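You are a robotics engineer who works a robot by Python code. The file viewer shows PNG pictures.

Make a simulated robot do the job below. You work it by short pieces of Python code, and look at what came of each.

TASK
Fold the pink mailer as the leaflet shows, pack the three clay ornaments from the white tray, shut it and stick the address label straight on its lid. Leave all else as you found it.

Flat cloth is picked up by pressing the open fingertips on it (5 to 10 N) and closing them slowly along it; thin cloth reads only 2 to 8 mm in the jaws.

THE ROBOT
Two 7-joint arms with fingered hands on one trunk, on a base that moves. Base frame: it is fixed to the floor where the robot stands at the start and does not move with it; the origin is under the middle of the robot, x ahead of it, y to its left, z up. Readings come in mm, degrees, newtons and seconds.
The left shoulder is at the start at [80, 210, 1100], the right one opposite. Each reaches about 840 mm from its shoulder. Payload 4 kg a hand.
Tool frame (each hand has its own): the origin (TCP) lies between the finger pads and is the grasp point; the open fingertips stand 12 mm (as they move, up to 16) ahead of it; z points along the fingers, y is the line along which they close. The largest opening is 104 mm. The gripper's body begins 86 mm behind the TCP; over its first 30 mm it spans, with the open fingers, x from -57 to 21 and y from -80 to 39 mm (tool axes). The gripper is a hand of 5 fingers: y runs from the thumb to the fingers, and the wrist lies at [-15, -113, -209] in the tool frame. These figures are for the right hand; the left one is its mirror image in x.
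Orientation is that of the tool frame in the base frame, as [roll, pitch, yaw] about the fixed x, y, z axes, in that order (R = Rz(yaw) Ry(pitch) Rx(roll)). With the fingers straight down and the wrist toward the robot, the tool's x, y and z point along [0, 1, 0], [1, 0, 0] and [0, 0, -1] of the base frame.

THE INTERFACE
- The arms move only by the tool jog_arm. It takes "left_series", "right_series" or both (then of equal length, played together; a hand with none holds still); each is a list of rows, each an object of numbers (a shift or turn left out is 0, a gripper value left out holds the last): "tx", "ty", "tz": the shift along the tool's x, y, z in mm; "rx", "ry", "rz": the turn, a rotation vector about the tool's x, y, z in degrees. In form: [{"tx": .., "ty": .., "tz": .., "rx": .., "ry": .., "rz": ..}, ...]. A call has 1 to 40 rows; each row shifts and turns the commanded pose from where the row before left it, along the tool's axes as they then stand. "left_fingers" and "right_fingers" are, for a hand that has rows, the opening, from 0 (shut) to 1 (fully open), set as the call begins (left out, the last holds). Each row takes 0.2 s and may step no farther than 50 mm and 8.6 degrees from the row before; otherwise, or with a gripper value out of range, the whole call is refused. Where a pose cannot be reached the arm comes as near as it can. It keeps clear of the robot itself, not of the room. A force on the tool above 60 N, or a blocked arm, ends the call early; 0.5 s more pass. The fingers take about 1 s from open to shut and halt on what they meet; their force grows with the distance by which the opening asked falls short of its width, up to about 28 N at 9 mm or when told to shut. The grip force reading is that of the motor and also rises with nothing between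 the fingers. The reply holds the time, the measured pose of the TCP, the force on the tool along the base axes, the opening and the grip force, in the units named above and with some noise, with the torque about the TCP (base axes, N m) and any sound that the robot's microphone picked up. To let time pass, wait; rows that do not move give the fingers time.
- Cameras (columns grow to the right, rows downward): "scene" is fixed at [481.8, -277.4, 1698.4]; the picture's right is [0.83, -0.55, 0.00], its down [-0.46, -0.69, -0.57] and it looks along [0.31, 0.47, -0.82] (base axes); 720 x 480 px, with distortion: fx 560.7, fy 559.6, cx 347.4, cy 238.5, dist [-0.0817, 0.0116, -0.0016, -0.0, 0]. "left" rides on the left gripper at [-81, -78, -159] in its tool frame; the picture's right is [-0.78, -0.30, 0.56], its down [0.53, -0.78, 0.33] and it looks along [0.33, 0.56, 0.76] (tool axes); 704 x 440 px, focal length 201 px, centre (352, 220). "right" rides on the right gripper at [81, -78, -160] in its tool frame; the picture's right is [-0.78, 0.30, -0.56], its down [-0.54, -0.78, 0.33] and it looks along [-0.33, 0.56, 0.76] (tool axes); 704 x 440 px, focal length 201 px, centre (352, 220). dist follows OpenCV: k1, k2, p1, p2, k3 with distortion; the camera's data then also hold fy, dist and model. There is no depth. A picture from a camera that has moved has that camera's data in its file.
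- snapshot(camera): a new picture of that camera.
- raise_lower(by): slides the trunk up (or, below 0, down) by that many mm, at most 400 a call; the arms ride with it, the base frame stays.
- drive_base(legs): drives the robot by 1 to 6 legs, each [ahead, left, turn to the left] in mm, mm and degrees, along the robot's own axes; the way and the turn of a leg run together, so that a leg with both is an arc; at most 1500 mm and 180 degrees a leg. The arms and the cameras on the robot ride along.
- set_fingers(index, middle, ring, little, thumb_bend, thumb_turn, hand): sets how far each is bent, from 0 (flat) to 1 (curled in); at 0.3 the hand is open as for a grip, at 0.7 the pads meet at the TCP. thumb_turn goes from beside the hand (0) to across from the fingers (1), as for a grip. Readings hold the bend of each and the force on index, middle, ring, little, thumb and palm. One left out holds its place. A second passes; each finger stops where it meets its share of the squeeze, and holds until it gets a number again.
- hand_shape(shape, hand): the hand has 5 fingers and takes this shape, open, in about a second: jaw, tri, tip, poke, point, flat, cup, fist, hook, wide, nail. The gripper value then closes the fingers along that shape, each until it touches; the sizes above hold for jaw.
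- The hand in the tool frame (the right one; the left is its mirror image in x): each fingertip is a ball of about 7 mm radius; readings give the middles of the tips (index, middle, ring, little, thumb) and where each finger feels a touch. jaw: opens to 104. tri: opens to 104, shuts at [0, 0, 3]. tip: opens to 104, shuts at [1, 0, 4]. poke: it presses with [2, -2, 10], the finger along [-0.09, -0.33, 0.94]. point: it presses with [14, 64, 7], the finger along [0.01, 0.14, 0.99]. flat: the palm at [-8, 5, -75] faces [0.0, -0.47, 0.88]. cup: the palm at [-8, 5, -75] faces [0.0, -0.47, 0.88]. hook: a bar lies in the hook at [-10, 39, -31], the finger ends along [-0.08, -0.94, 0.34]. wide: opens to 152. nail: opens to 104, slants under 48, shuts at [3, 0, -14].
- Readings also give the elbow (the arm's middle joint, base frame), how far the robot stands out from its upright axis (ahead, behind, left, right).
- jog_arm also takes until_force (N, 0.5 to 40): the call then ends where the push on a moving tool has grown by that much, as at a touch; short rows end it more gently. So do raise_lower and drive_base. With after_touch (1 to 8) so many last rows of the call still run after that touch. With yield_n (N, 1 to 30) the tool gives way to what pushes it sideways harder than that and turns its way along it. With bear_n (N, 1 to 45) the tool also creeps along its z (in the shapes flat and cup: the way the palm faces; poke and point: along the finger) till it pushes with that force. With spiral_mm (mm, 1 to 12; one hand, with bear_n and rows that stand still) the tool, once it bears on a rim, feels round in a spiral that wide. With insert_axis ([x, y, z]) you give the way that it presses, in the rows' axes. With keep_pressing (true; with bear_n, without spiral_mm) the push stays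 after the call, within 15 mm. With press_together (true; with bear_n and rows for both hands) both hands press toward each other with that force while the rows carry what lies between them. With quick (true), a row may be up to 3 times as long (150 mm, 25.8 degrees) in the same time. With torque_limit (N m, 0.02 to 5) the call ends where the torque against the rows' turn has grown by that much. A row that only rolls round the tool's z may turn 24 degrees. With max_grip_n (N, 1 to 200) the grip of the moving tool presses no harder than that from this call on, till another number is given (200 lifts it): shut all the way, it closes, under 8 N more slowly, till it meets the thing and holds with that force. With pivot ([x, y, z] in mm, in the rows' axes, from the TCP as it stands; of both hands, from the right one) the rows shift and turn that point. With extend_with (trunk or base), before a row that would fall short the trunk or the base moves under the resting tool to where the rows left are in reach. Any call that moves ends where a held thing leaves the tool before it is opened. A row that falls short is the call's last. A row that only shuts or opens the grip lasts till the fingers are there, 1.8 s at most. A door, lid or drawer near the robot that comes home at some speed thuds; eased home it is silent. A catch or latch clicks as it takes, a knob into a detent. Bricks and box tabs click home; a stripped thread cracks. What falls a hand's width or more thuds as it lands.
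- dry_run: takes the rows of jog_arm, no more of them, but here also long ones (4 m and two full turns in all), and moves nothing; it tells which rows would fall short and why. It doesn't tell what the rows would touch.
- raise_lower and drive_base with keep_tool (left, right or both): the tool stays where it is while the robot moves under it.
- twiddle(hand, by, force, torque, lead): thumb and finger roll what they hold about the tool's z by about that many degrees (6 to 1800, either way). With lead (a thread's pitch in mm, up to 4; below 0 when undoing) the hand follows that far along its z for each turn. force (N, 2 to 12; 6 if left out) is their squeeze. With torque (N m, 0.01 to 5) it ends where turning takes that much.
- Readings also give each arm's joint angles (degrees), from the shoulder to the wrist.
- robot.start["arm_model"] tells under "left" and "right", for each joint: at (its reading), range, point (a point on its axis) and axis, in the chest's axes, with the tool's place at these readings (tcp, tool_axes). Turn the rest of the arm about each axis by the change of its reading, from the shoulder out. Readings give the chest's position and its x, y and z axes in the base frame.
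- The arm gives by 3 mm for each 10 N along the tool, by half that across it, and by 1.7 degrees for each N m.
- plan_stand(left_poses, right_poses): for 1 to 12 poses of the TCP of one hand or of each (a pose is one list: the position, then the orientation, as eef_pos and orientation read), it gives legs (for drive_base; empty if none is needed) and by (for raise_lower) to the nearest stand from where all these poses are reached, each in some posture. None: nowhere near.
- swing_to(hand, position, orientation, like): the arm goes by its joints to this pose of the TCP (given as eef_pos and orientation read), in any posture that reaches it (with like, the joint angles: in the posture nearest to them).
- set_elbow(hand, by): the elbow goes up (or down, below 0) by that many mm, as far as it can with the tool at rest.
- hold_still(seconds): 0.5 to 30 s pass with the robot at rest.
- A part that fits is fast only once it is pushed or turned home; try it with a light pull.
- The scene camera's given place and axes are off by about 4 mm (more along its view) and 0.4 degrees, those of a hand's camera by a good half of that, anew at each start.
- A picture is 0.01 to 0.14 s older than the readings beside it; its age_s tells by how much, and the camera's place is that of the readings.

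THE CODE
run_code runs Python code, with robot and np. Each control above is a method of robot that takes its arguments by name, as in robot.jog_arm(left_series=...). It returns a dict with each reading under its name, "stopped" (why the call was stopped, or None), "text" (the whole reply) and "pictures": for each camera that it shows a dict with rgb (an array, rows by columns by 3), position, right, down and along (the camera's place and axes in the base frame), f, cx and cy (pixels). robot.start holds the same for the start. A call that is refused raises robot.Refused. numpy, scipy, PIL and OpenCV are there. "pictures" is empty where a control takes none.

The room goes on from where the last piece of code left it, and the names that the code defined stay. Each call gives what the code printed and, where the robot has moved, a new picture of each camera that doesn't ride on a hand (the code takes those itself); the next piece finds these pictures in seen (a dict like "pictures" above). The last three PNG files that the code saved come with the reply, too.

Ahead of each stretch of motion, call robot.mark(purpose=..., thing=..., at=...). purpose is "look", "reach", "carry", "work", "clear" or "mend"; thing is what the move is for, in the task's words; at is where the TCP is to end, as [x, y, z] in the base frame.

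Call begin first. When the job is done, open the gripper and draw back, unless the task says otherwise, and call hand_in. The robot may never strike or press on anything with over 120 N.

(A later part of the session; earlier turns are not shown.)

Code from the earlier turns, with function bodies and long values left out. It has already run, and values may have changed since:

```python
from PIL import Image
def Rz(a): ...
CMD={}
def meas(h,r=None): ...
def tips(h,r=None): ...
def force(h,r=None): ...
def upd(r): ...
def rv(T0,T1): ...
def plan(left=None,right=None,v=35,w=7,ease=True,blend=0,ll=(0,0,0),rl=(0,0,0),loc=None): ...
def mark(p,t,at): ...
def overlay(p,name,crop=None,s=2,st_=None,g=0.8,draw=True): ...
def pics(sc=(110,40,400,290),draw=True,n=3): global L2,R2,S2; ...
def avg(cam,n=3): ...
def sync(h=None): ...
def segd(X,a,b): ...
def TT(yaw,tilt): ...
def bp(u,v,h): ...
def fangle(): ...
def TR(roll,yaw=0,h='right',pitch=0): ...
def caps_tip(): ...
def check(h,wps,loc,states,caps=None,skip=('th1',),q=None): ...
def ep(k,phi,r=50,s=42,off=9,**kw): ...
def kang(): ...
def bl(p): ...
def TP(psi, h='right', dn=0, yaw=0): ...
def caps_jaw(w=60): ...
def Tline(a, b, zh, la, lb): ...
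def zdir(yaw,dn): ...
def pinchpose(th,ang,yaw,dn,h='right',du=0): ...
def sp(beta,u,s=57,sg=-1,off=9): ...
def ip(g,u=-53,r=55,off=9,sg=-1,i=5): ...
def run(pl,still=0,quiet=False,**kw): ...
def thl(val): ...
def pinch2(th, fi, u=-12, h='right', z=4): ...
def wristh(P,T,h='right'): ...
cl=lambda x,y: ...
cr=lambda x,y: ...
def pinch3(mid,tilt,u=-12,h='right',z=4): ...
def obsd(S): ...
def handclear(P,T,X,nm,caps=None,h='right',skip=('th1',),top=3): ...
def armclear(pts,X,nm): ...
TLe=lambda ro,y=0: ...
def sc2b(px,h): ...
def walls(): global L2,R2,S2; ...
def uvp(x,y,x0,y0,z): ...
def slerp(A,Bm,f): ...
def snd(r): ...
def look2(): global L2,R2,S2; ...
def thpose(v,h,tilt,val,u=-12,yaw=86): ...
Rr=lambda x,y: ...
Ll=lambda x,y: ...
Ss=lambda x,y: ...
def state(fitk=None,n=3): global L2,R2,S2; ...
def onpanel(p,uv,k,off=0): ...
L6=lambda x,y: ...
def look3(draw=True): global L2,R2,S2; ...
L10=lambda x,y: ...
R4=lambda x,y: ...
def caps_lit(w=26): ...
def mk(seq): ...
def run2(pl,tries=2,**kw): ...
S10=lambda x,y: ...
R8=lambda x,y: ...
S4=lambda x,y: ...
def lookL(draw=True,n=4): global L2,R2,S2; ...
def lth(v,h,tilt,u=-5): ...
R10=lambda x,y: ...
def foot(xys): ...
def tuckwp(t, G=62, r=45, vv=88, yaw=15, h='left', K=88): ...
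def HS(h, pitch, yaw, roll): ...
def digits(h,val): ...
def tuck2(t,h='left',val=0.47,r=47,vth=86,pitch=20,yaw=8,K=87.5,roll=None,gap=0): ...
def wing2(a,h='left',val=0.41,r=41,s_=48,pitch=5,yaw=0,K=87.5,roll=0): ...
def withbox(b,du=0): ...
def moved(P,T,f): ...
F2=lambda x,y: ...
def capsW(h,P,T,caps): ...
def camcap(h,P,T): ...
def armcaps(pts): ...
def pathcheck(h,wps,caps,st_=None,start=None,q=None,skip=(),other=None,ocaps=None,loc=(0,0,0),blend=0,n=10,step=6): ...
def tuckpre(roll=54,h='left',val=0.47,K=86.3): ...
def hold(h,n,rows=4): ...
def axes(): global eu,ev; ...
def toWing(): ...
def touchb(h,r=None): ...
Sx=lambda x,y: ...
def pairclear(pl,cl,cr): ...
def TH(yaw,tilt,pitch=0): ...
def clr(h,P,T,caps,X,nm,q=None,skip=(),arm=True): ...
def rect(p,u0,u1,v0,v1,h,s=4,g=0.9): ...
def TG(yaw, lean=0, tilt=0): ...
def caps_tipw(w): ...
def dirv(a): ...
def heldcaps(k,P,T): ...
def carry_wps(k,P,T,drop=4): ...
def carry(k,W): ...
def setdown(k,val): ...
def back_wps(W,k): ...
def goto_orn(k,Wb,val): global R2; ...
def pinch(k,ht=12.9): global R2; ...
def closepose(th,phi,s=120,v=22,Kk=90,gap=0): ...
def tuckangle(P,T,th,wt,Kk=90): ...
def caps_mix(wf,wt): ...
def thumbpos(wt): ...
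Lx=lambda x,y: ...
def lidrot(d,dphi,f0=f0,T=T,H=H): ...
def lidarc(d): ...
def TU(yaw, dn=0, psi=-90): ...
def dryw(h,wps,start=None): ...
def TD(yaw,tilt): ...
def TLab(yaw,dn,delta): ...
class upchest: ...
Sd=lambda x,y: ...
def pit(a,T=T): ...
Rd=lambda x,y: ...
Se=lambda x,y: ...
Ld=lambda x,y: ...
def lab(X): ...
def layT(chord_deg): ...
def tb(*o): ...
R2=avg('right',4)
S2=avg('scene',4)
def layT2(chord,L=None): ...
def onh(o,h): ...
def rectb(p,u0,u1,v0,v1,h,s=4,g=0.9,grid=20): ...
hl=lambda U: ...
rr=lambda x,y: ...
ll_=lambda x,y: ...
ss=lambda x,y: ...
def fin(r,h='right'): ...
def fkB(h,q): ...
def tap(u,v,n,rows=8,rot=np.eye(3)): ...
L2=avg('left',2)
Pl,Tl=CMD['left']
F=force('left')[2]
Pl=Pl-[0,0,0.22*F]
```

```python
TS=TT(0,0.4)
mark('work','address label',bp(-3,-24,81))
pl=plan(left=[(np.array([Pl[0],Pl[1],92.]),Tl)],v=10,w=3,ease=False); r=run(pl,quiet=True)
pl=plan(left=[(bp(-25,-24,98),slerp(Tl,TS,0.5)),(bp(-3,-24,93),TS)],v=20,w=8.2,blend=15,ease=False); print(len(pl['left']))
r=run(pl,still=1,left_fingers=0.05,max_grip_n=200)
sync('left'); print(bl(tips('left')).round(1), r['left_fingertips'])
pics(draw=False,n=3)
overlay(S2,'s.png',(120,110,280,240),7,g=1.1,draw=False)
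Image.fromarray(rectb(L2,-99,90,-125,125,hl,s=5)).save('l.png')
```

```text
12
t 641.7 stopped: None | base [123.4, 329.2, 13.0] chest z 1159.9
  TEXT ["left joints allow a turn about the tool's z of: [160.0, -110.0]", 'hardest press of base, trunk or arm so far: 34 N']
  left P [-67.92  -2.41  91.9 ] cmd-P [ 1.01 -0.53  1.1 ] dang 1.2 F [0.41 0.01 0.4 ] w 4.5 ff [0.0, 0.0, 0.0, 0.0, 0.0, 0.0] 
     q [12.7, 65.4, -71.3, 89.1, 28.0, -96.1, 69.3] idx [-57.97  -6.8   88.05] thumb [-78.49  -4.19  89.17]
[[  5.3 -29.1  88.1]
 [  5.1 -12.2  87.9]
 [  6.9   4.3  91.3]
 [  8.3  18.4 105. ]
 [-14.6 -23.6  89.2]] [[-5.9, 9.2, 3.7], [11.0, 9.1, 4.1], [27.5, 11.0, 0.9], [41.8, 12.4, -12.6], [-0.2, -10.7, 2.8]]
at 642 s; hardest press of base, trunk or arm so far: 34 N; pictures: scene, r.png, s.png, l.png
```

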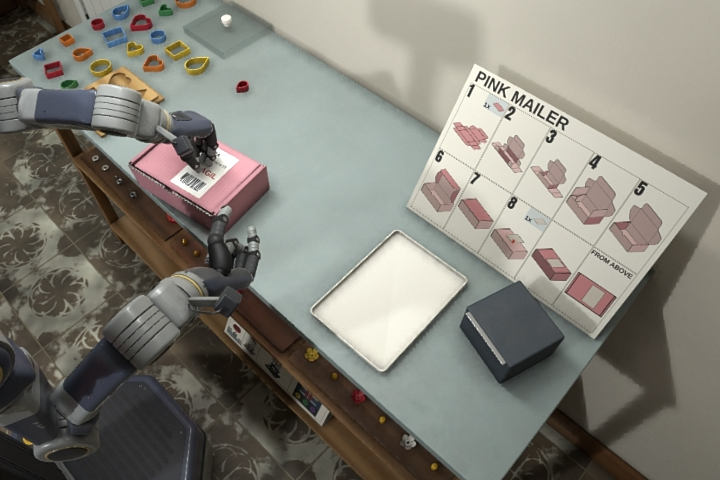

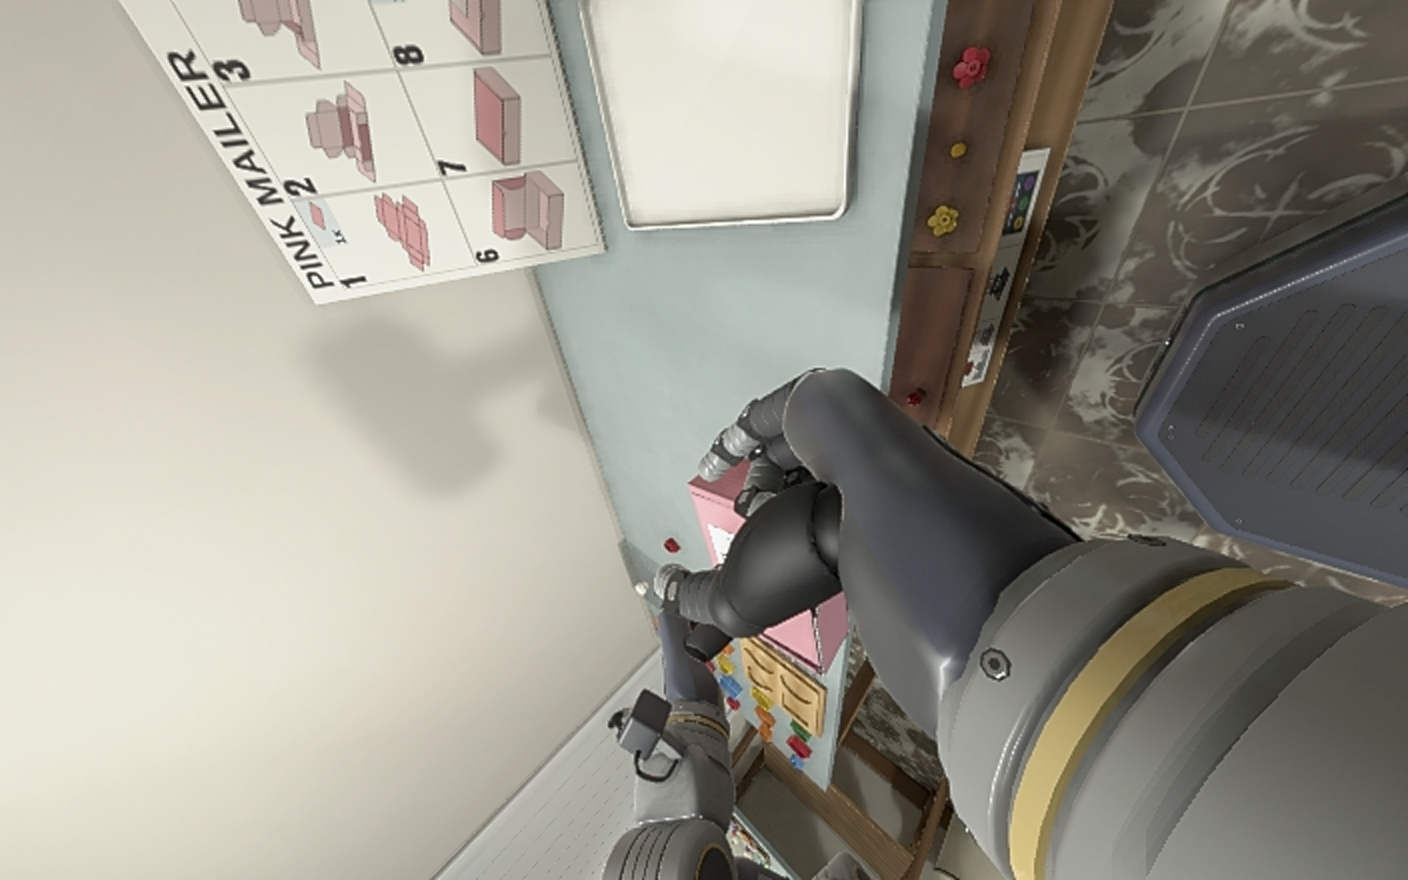

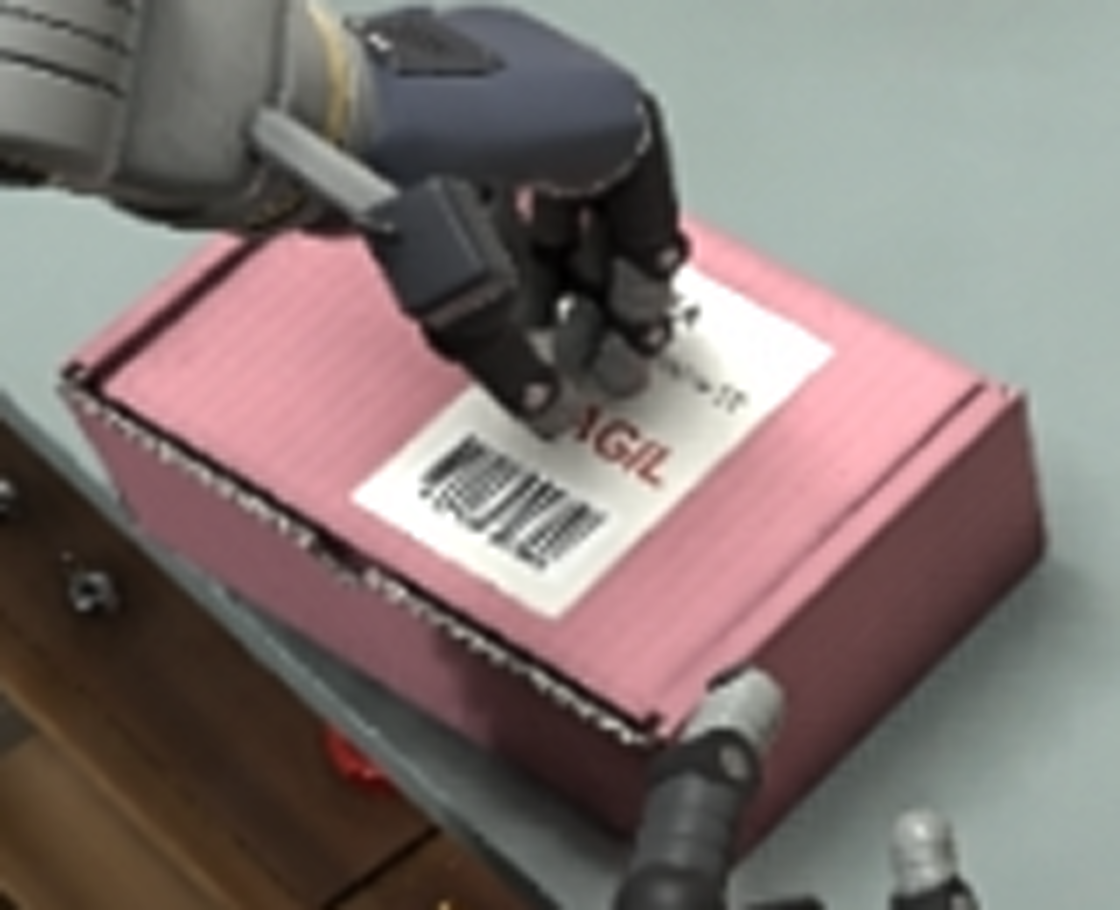

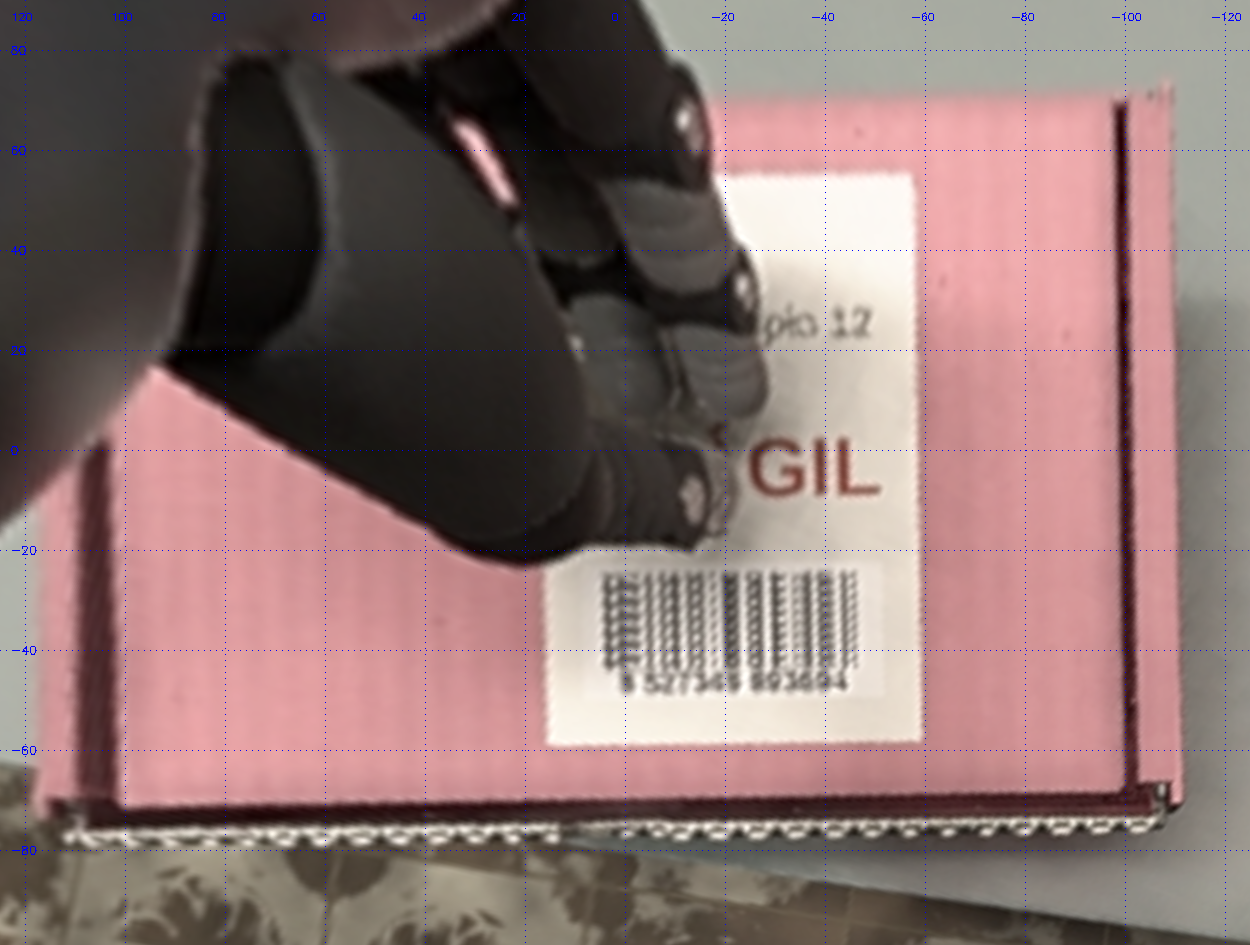

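```python
Pl,Tl=CMD['left']
pl=plan(left=[(bp(-1.5,-24,83.5),Tl)],v=5,w=3); r=run(pl,quiet=True)
r=hold('left',22,rows=5)
def rep(r): print(r['t'],r['stopped'],r['left_finger forces'],force('left'),bl(tips('left'))[[0,1,4]].round(1).tolist(),bl(meas('left')[0]))
rep(r)
ax=[float(x) for x in Tl.T@np.array([0,0,-1.])]
def spread(val,rows=3,n=22):
    r=upd(robot.jog_arm(left_series=[{}]*rows,left_fingers=val,bear_n=n,keep_pressing=True,insert_axis=ax)); rep(r); return r
r=spread(0.22)
S2=avg('scene',2); L2=avg('left',2)
overlay(S2,'s.png',(120,110,280,240),7,g=1.1,draw=False)
Image.fromarray(rectb(L2,-99,90,-125,125,hl,s=5)).save('l.png')
```

```text
hold left [-2.76  0.94 21.8 ] None
644.0 None [8.2, 0.6, 0.0, 0.1, 13.7, 0.0] [-2.76  0.94 21.8 ] [[7.4, -30.3, 79.3], [8.2, -13.5, 78.6], [-11.0, -24.9, 79.1]] [ -0.37 -24.69  82.  ]
645.3 None [17.1, 2.9, 0.0, 0.0, 0.0, 0.0] [ 4.69 -0.14 19.5 ] [[15.2, -29.7, 78.2], [16.5, -12.9, 77.6], [3.7, -26.8, 81.7]] [  2.5  -24.19  79.  ]
at 645 s; hardest press of base, trunk or arm so far: 34 N; pictures: scene, s.png, l.png
```

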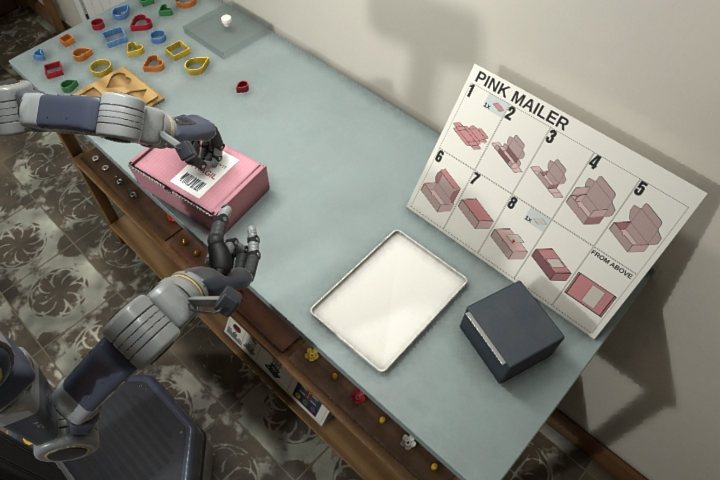

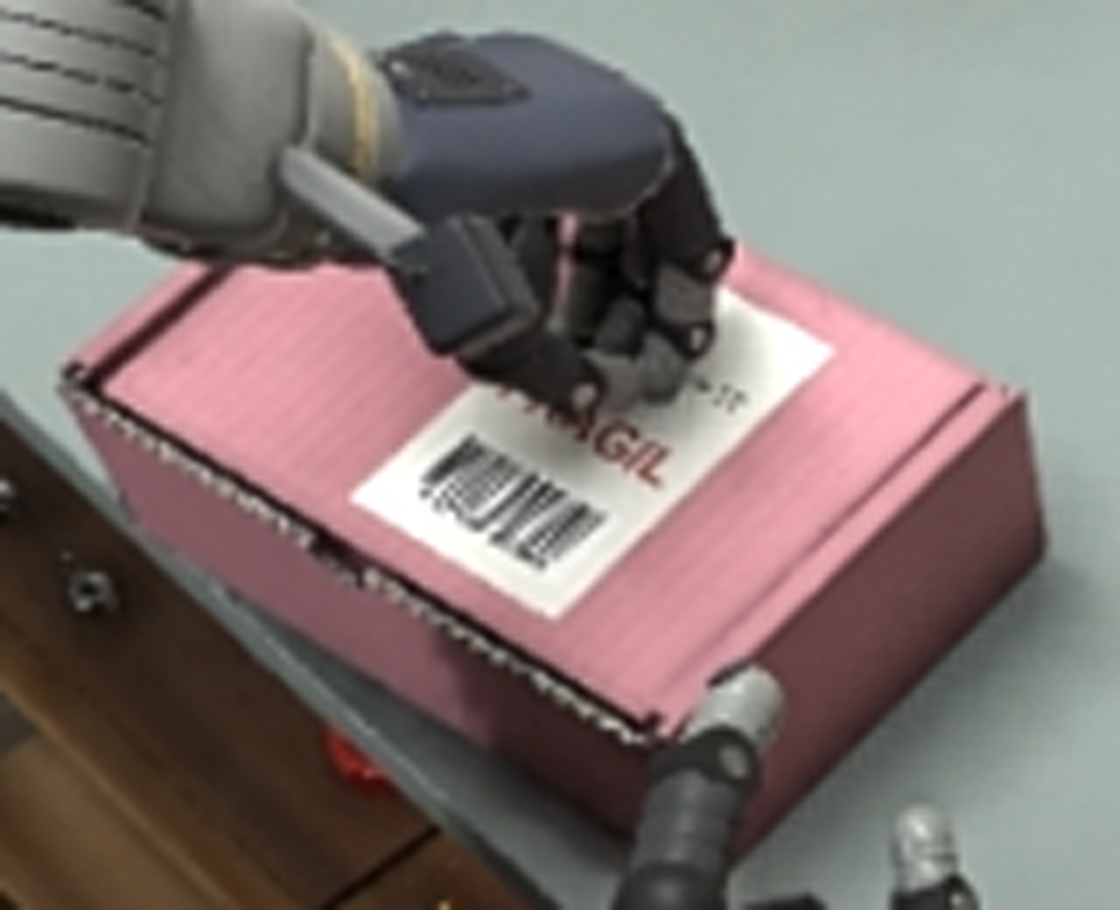

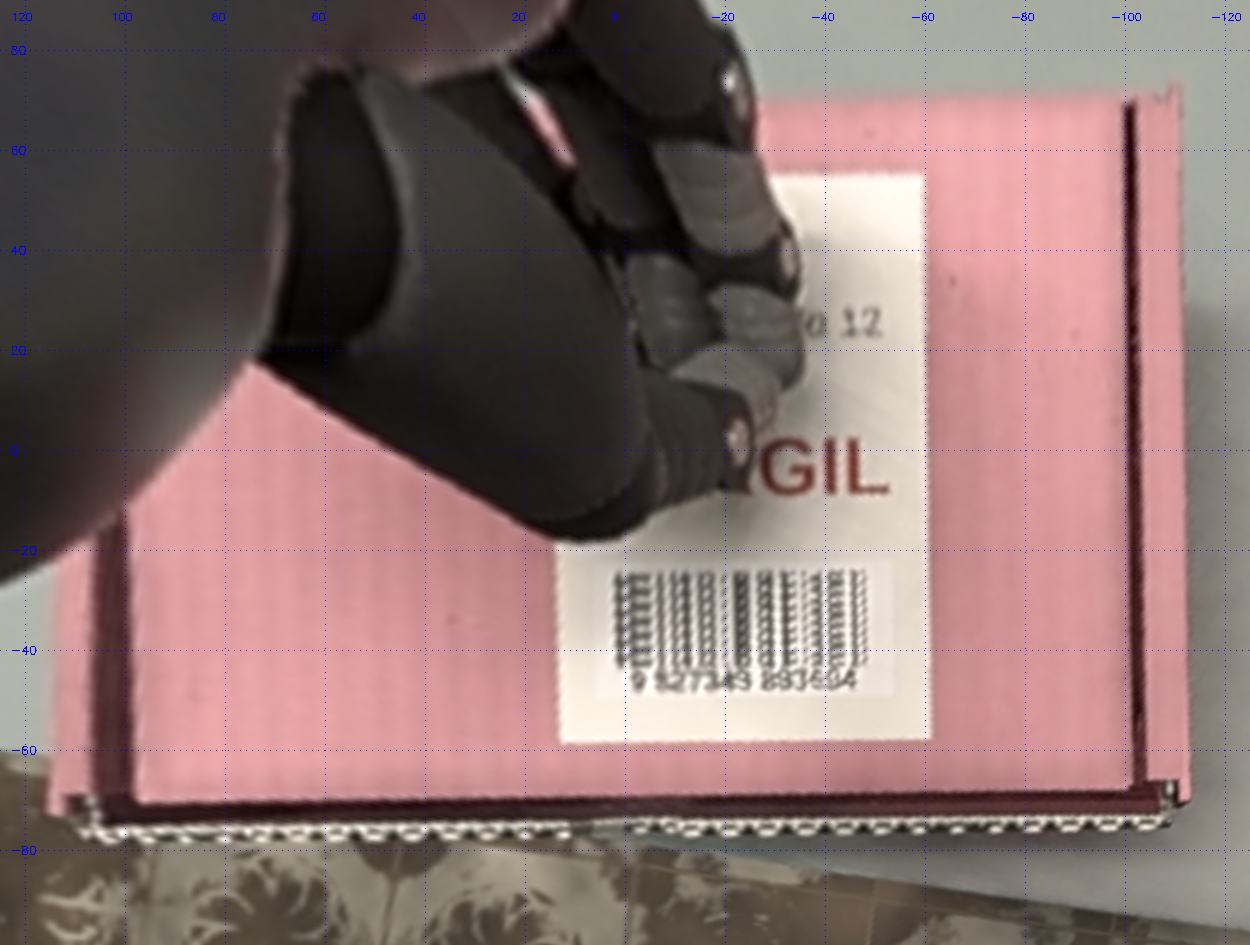

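```python
print({k:v for k,v in r.items() if k.startswith('left') or k=='stopped'})
overlay(L2,'l.png',(270,170,440,340),7,g=0.6,draw=False)
```

```text
{'stopped': None, 'left_eef_pos': [658.6, 472.1, 900.0], 'left_orientation': [178.8, -0.1, 111.3], 'left_wrist_force': [4.6, 0.9, 19.5], 'left_mean force': [0.61, -0.01, 20.05], 'left_still pressing with': 22, 'left_ft_torque': [-0.04, -0.28, 0.05], 'left_width': 20.7, 'left_finger_force': 0.1, 'left_shape': 'jaw', 'left_bend': [0.7, 0.66, 0.61, 0.61, 0.81, 1.0], 'left_finger forces': [17.1, 2.9, 0.0, 0.0, 0.0, 0.0], 'left_fingertips': [[-5.6, 12.7, 1.1], [11.2, 14.0, 1.7], [27.6, 18.6, 1.3], [42.8, 20.9, -13.0], [-2.6, 1.2, -2.7]], 'left_touch': [[-9.3, 10.7, 8.3], [8.7, 12.2, 9.0], None, None, None], 'left_joint angles': [13.4, 64.1, -73.3, 88.3, 25.8, -92.7, 70.2], 'left_elbow': [391.4, 687.0, 1022.4], "left joints allow a turn about the tool's z of": [160.0, -110.0]}
at 645 s; hardest press of base, trunk or arm so far: 34 N; pictures: l.png
```

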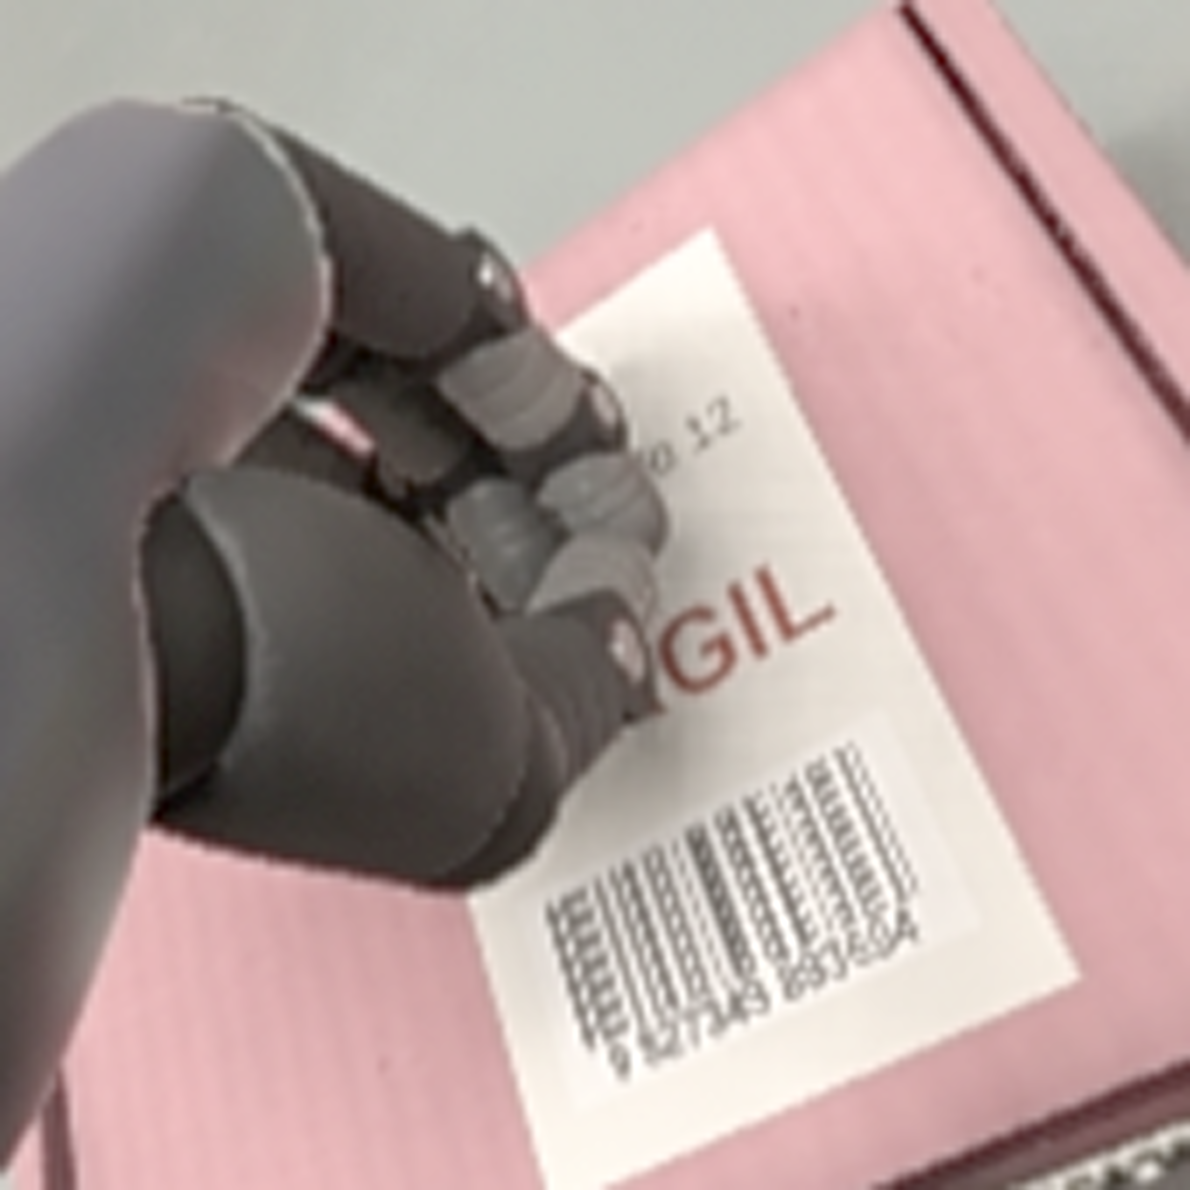

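```python
def tap2(u,v,val,n=22,rows=8,T=None):
    sync('left'); Pl,Tl=CMD['left']; F=force('left')[2]
    Pl=Pl-[0,0,0.22*max(F,0)]; CMD['left']=(Pl,Tl); T=Tl if T is None else T
    mark('work','address label',bp(u,v,81))
    run(plan(left=[(np.array([Pl[0],Pl[1],92.]),Tl)],v=12,w=3,ease=False),quiet=True)
    run(plan(left=[(bp(u,v,93),T),(bp(u,v,87),T)],v=3,w=3,ease=False,blend=2),quiet=True,left_fingers=val)
    print('hover',bl(meas('left')[0]),force('left'),bl(tips('left'))[[0,1,4]].round(1).tolist())
    r=hold('left',n,rows=rows); rep(r); return r
r=tap2(-1.5,-24,0.5,T=TT(0,1.2))
S2=avg('scene',2); L2=avg('left',2)
overlay(S2,'s.png',(120,110,280,240),7,g=1.1,draw=False)
Image.fromarray(rectb(L2,-99,90,-125,125,hl,s=5)).save('l.png')
```

```text
hover [ -2.61 -23.83  86.  ] [-0.11  0.43 -0.2 ] [[29.9, -30.0, 81.2], [30.4, -12.5, 81.9], [-36.3, -24.2, 83.5]]
hold left [-4.67  1.57 22.  ] None
650.0 None [19.9, 3.1, 0.0, 0.1, 0.0, 0.1] [-4.67  1.57 22.  ] [[31.3, -29.5, 80.1], [32.2, -12.6, 79.8], [-34.9, -23.9, 79.7]] [ -0.97 -24.03  82.8 ]
at 650 s; hardest press of base, trunk or arm so far: 34 N; pictures: scene, s.png, l.png
```

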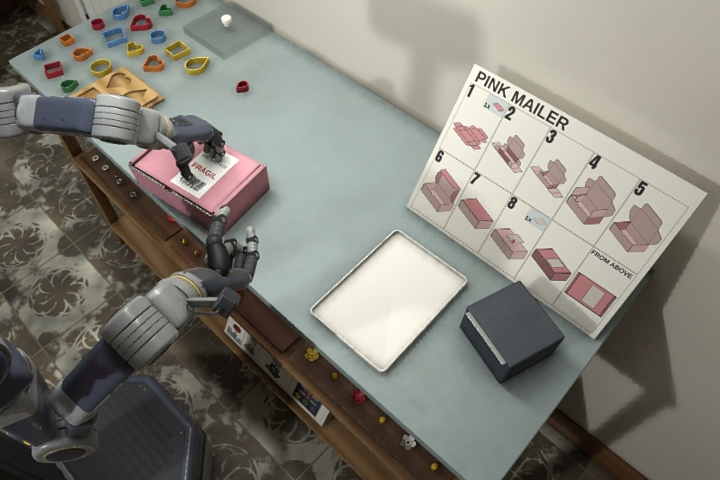

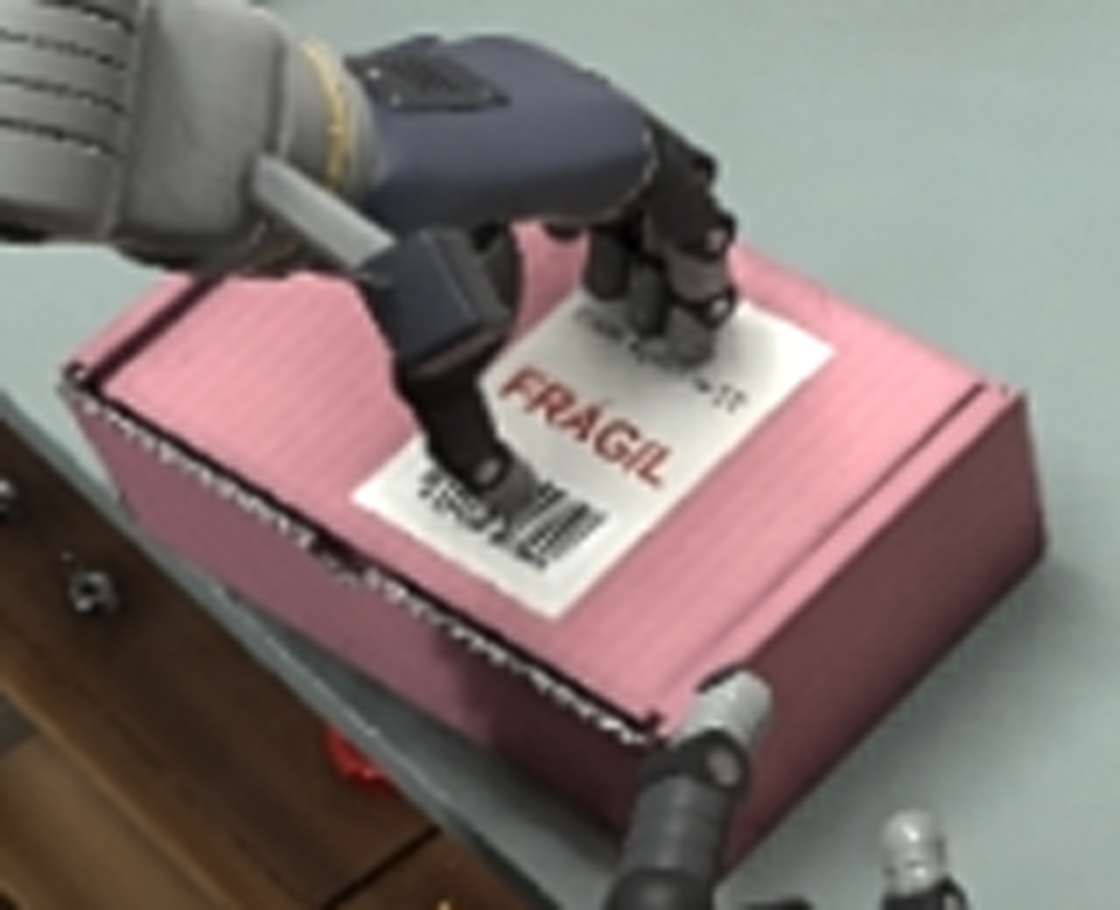

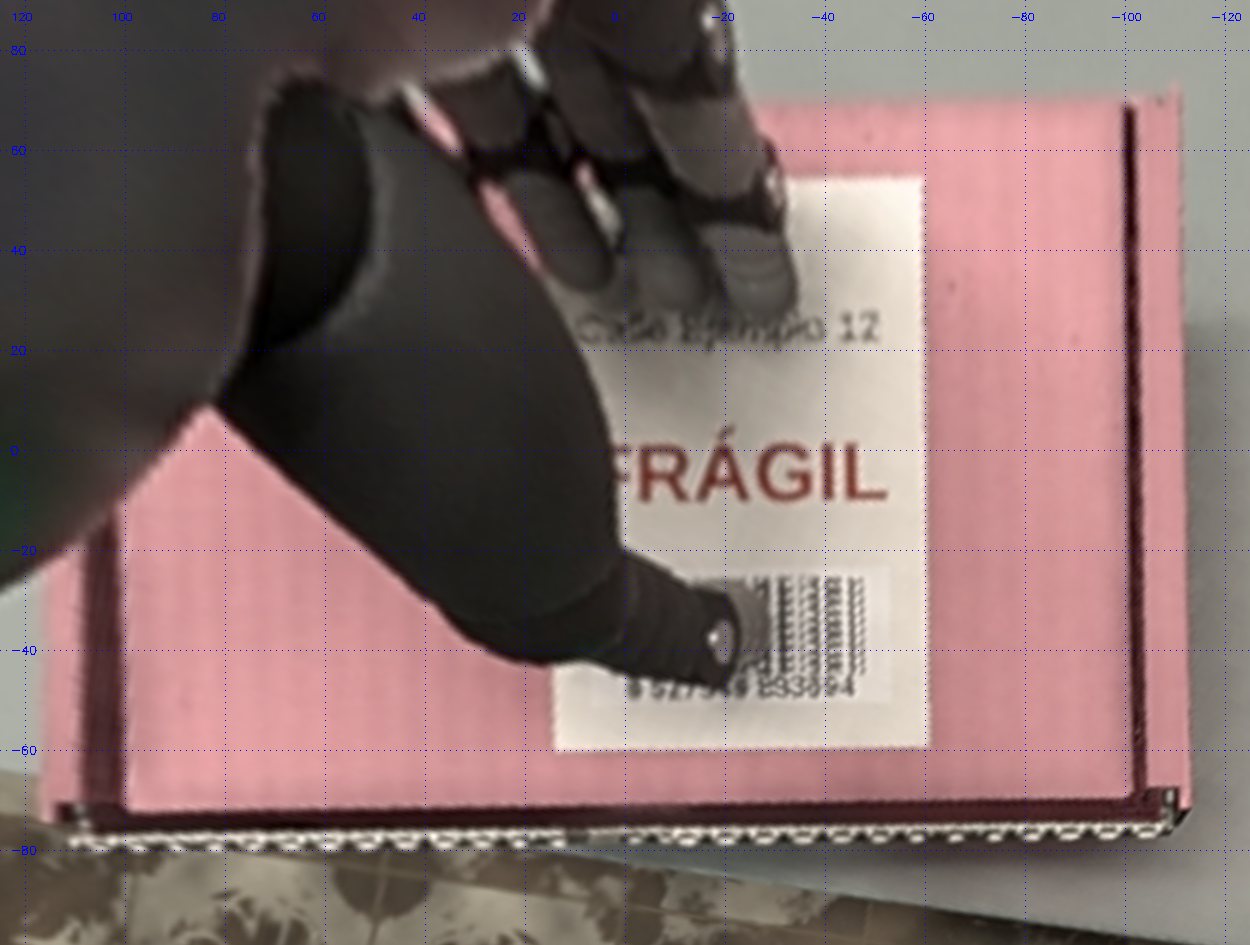

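```python
r=upd(robot.jog_arm(left_series=[{'rx':float(x)} for x in [rv(TT(0,0),TT(0,0.9))[0]]*2]+[{}]*4,bear_n=22,keep_pressing=True,insert_axis=ax)); rep(r)
Tm=meas('left')[1]; print('tilt',rv(TT(0,0),Tm))
```

```text
651.7 None [8.2, 0.3, 0.0, 0.0, 13.5, 0.1] [-1.44  0.43 21.5 ] [[32.3, -29.6, 79.1], [28.3, -12.5, 78.9], [-32.8, -22.3, 77.6]] [ -3.08 -23.65  81.6 ]
tilt [-2.1   0.19  0.47]
at 652 s; hardest press of base, trunk or arm so far: 34 N; pictures: scene
```

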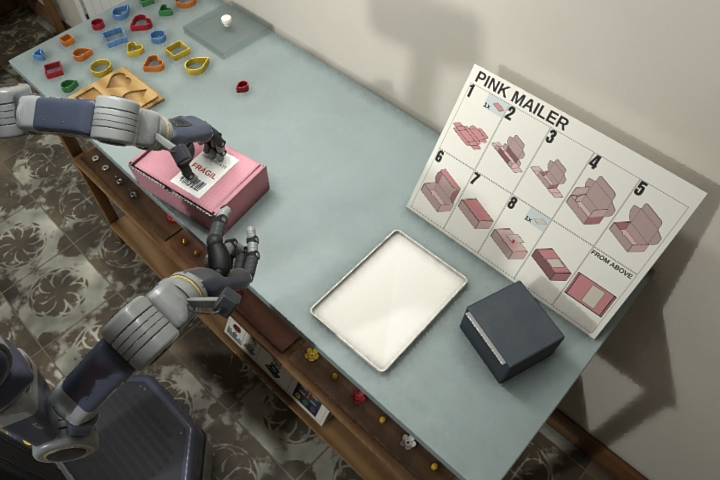

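```python
r=tap2(-2,-24,0.8,rows=10)
S2=avg('scene',2); L2=avg('left',2)
overlay(S2,'s.png',(120,110,280,240),7,g=1.1,draw=False)
Image.fromarray(rectb(L2,-99,90,-125,125,hl,s=5)).save('l.png')
```

```text
hover [ -0.63 -24.81  86.4 ] [ 0.3   0.86 -0.3 ] [[48.4, -30.8, 83.9], [47.9, -14.0, 83.5], [-50.0, -24.2, 81.7]]
hold left [-3.87  1.91 21.6 ] None
655.6 None [0.1, 14.9, 0.0, 0.0, 6.7, 0.1] [-3.87  1.91 21.6 ] [[46.1, -30.9, 77.6], [45.5, -14.1, 77.3], [-52.3, -24.8, 73.8]] [ -3.02 -25.17  79.3 ]
at 656 s; hardest press of base, trunk or arm so far: 34 N; pictures: scene, s.png, l.png
```

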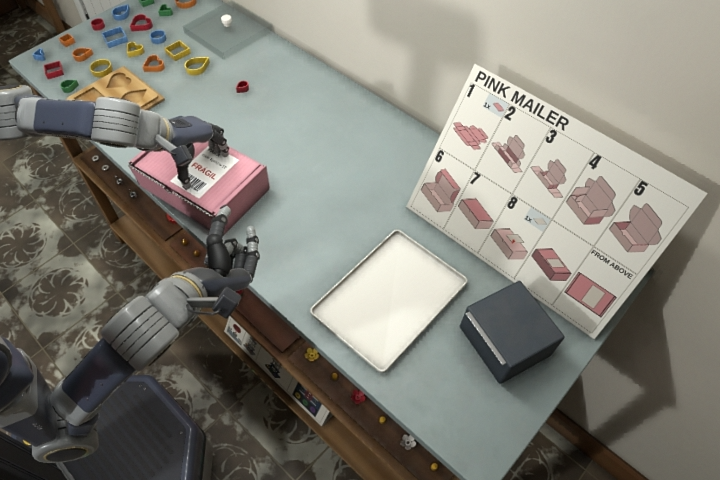

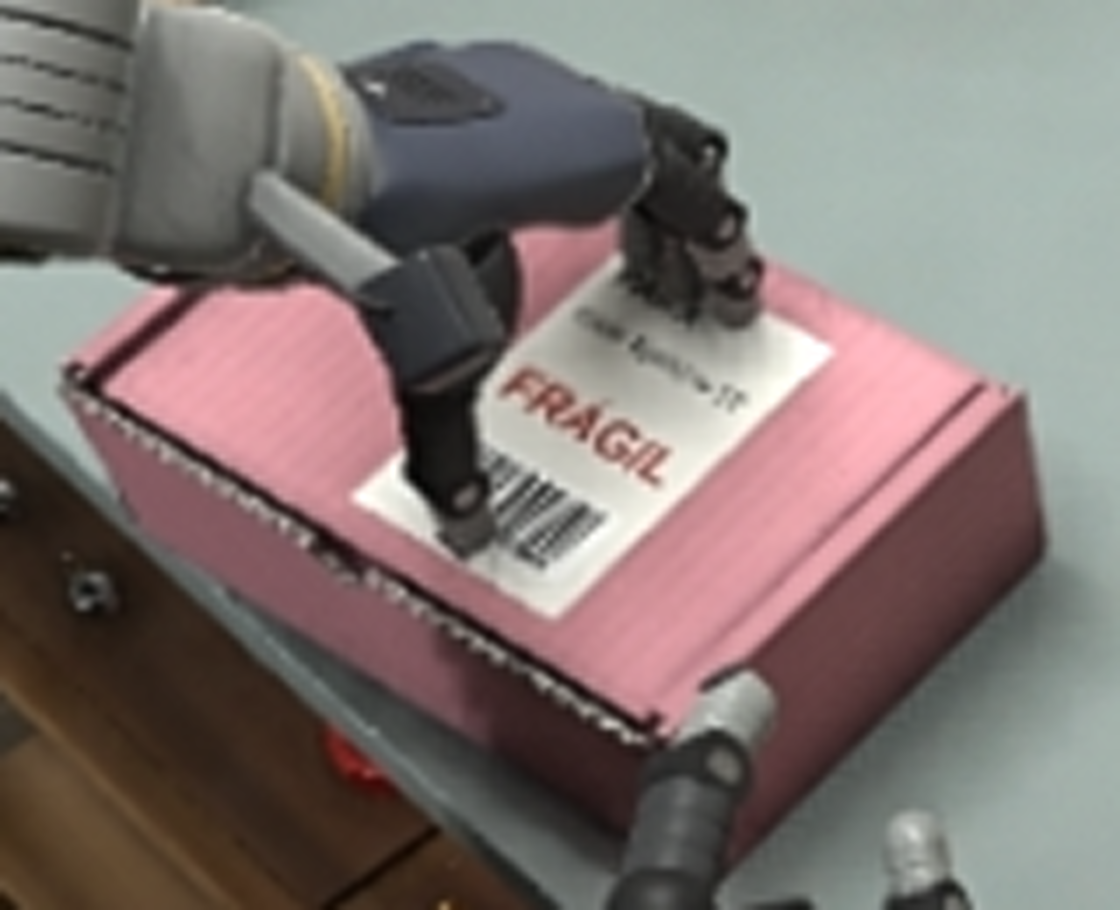

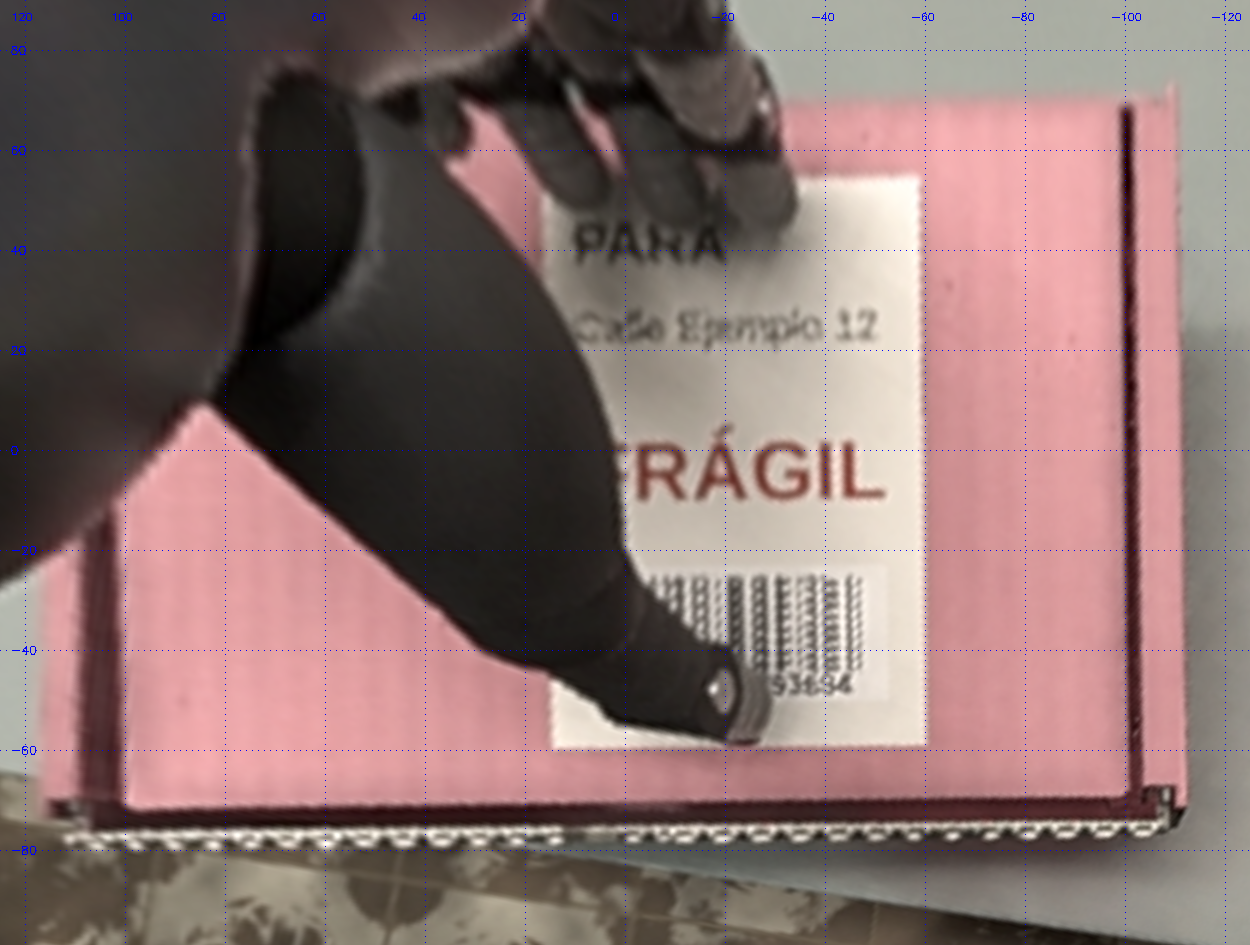

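```python
r=upd(robot.jog_arm(left_series=[{'rx':float(rv(TT(0,0),TT(0,0.7))[0])}]*2+[{}]*4,bear_n=21,keep_pressing=True,insert_axis=ax)); rep(r)
sync('left'); Pl,Tl=CMD['left']; F=force('left')[2]; Pl=Pl-[0,0,0.22*max(F,0)]; CMD['left']=(Pl,Tl)
lw=[(np.array([Pl[0],Pl[1],125.]),Tl),(np.array([-175,200,235.]),TT(-35,20))]
Pc,Tc=CMD['right']
rw=[(Pc+np.array([-15,-70,35.]),Rz(-15)@Tc)]
pathcheck('left',lw,caps_jaw(60),n=5,step=8,blend=20,ocaps=caps_tipw(31)); dryw('left',lw)
pathcheck('right',rw,caps_tipw(60),n=2,step=8); dryw('right',rw)
```

```text
657.3 None [3.3, 2.1, 0.0, 0.0, 15.7, 0.0] [-2.85 -0.38 21.5 ] [[40.4, -30.8, 76.7], [44.3, -13.8, 78.5], [-50.8, -23.2, 74.7]] [ -2.79 -24.3   79.8 ]
[-66.  -3.  69.] [ 14.  61. -74.  89.  22. -91.  69.] e0 mi1-lid -6
[-72.   9. 131.] [ 16.  67. -69.  95.  28. -97.  65.] e0 th1-tuck 48
[-99.  60. 159.] [ 31.  65. -68. 110.  31. -94.  56.] e0 th1-F 71
[-127.  110.  186.] [ 47.  63. -65. 121.  40. -88.  42.] e0 th1-oL 96
[-154.  161.  214.] [ 63.  60. -59. 126.  56. -82.  23.] e0 th1-oL 138
every row is in reach
left fingertips at the last pose, as now bent (base frame): [[540.0, 626.0, 1068.0], [547.0, 642.0, 1071.0], [552.0, 658.0, 1075.0], [549.0, 673.0, 1088.0], [458.0, 653.0, 1039.0]]
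[-150. -235.  205.] [ -1.   6.  29. 133.  41. -87. 117.] e0 th1-other cam 98
[-159. -277.  226.] [  2.   9.  31. 136.  37. -92. 122.] e0 th1-other cam 141
every row is in reach
right fingertips at the last pose, as now bent (base frame): [[637.0, 145.0, 1035.0], [580.0, 131.0, 1054.0], [565.0, 139.0, 1049.0], [553.0, 143.0, 1044.0], [614.0, 163.0, 1088.0]]
at 657 s; hardest press of base, trunk or arm so far: 34 N; pictures: scene
```

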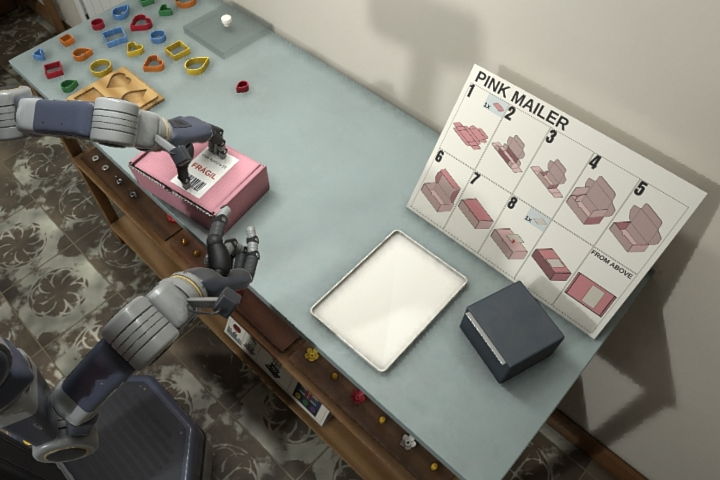

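```python
mark('clear','address label',np.array([-175,200,235.]))
run(plan(left=[(np.array([Pl[0],Pl[1],100.]),Tl)],v=16,w=3,ease=False),quiet=True)
lw=[(np.array([Pl[0]-5,Pl[1]+10,130.]),Tl),(np.array([-175,200,235.]),TT(-35,20))]
pl=plan(left=lw,right=rw,v=35,w=7,blend=20)
r=run(pl,left_fingers=1.0,right_fingers=1.0)
r=upd(robot.hold_still(seconds=2))
pics(draw=False,n=4)
overlay(S2,'s.png',(120,110,280,240),7,g=1.1,draw=False)
Image.fromarray(rectb(S2,-99,90,-125,125,hl,s=5)).save('r.png')
```

```text
!! stopped: stopped in row 2 (left hand): the held thing left the tool; the commanded pose is now the measured one
t 661.2 stopped: None | base [123.4, 329.2, 13.0] chest z 1158.8
  TEXT ["left joints allow a turn about the tool's z of: [150.0, -90.0]", "right joints allow a turn about the tool's z of: [50.0, -360.0]", 'hardest press of base, trunk or arm so far: 34 N']
  left P [-175.21  199.27  233.4 ] cmd-P [0.21 0.73 1.6 ] dang 0.4 F [0.21 0.47 0.  ] w 97.2 ff [0.0, 0.0, 0.0, 0.0, 0.1, 0.0] 
     q [73.6, 57.4, -51.6, 127.0, 71.0, -81.1, 6.9] idx [-129.25  169.33  250.33] thumb [-225.41  225.21  211.76]
  right P [-167.79 -307.47  239.  ] cmd-P [2.79 2.47 1.  ] dang 0.4 F [ 0.2  -0.46  0.3 ] w 96.9 ff [0.1, 0.0, 0.1, 0.1, 0.1, 0.0] 
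     q [6.1, 13.0, 33.6, 139.1, 35.3, -97.4, 123.6] idx [-149.05 -328.18  189.21] thumb [-182.85 -284.12  292.32]
at 665 s; hardest press of base, trunk or arm so far: 34 N; pictures: scene, l.png, s.png, r.png
```

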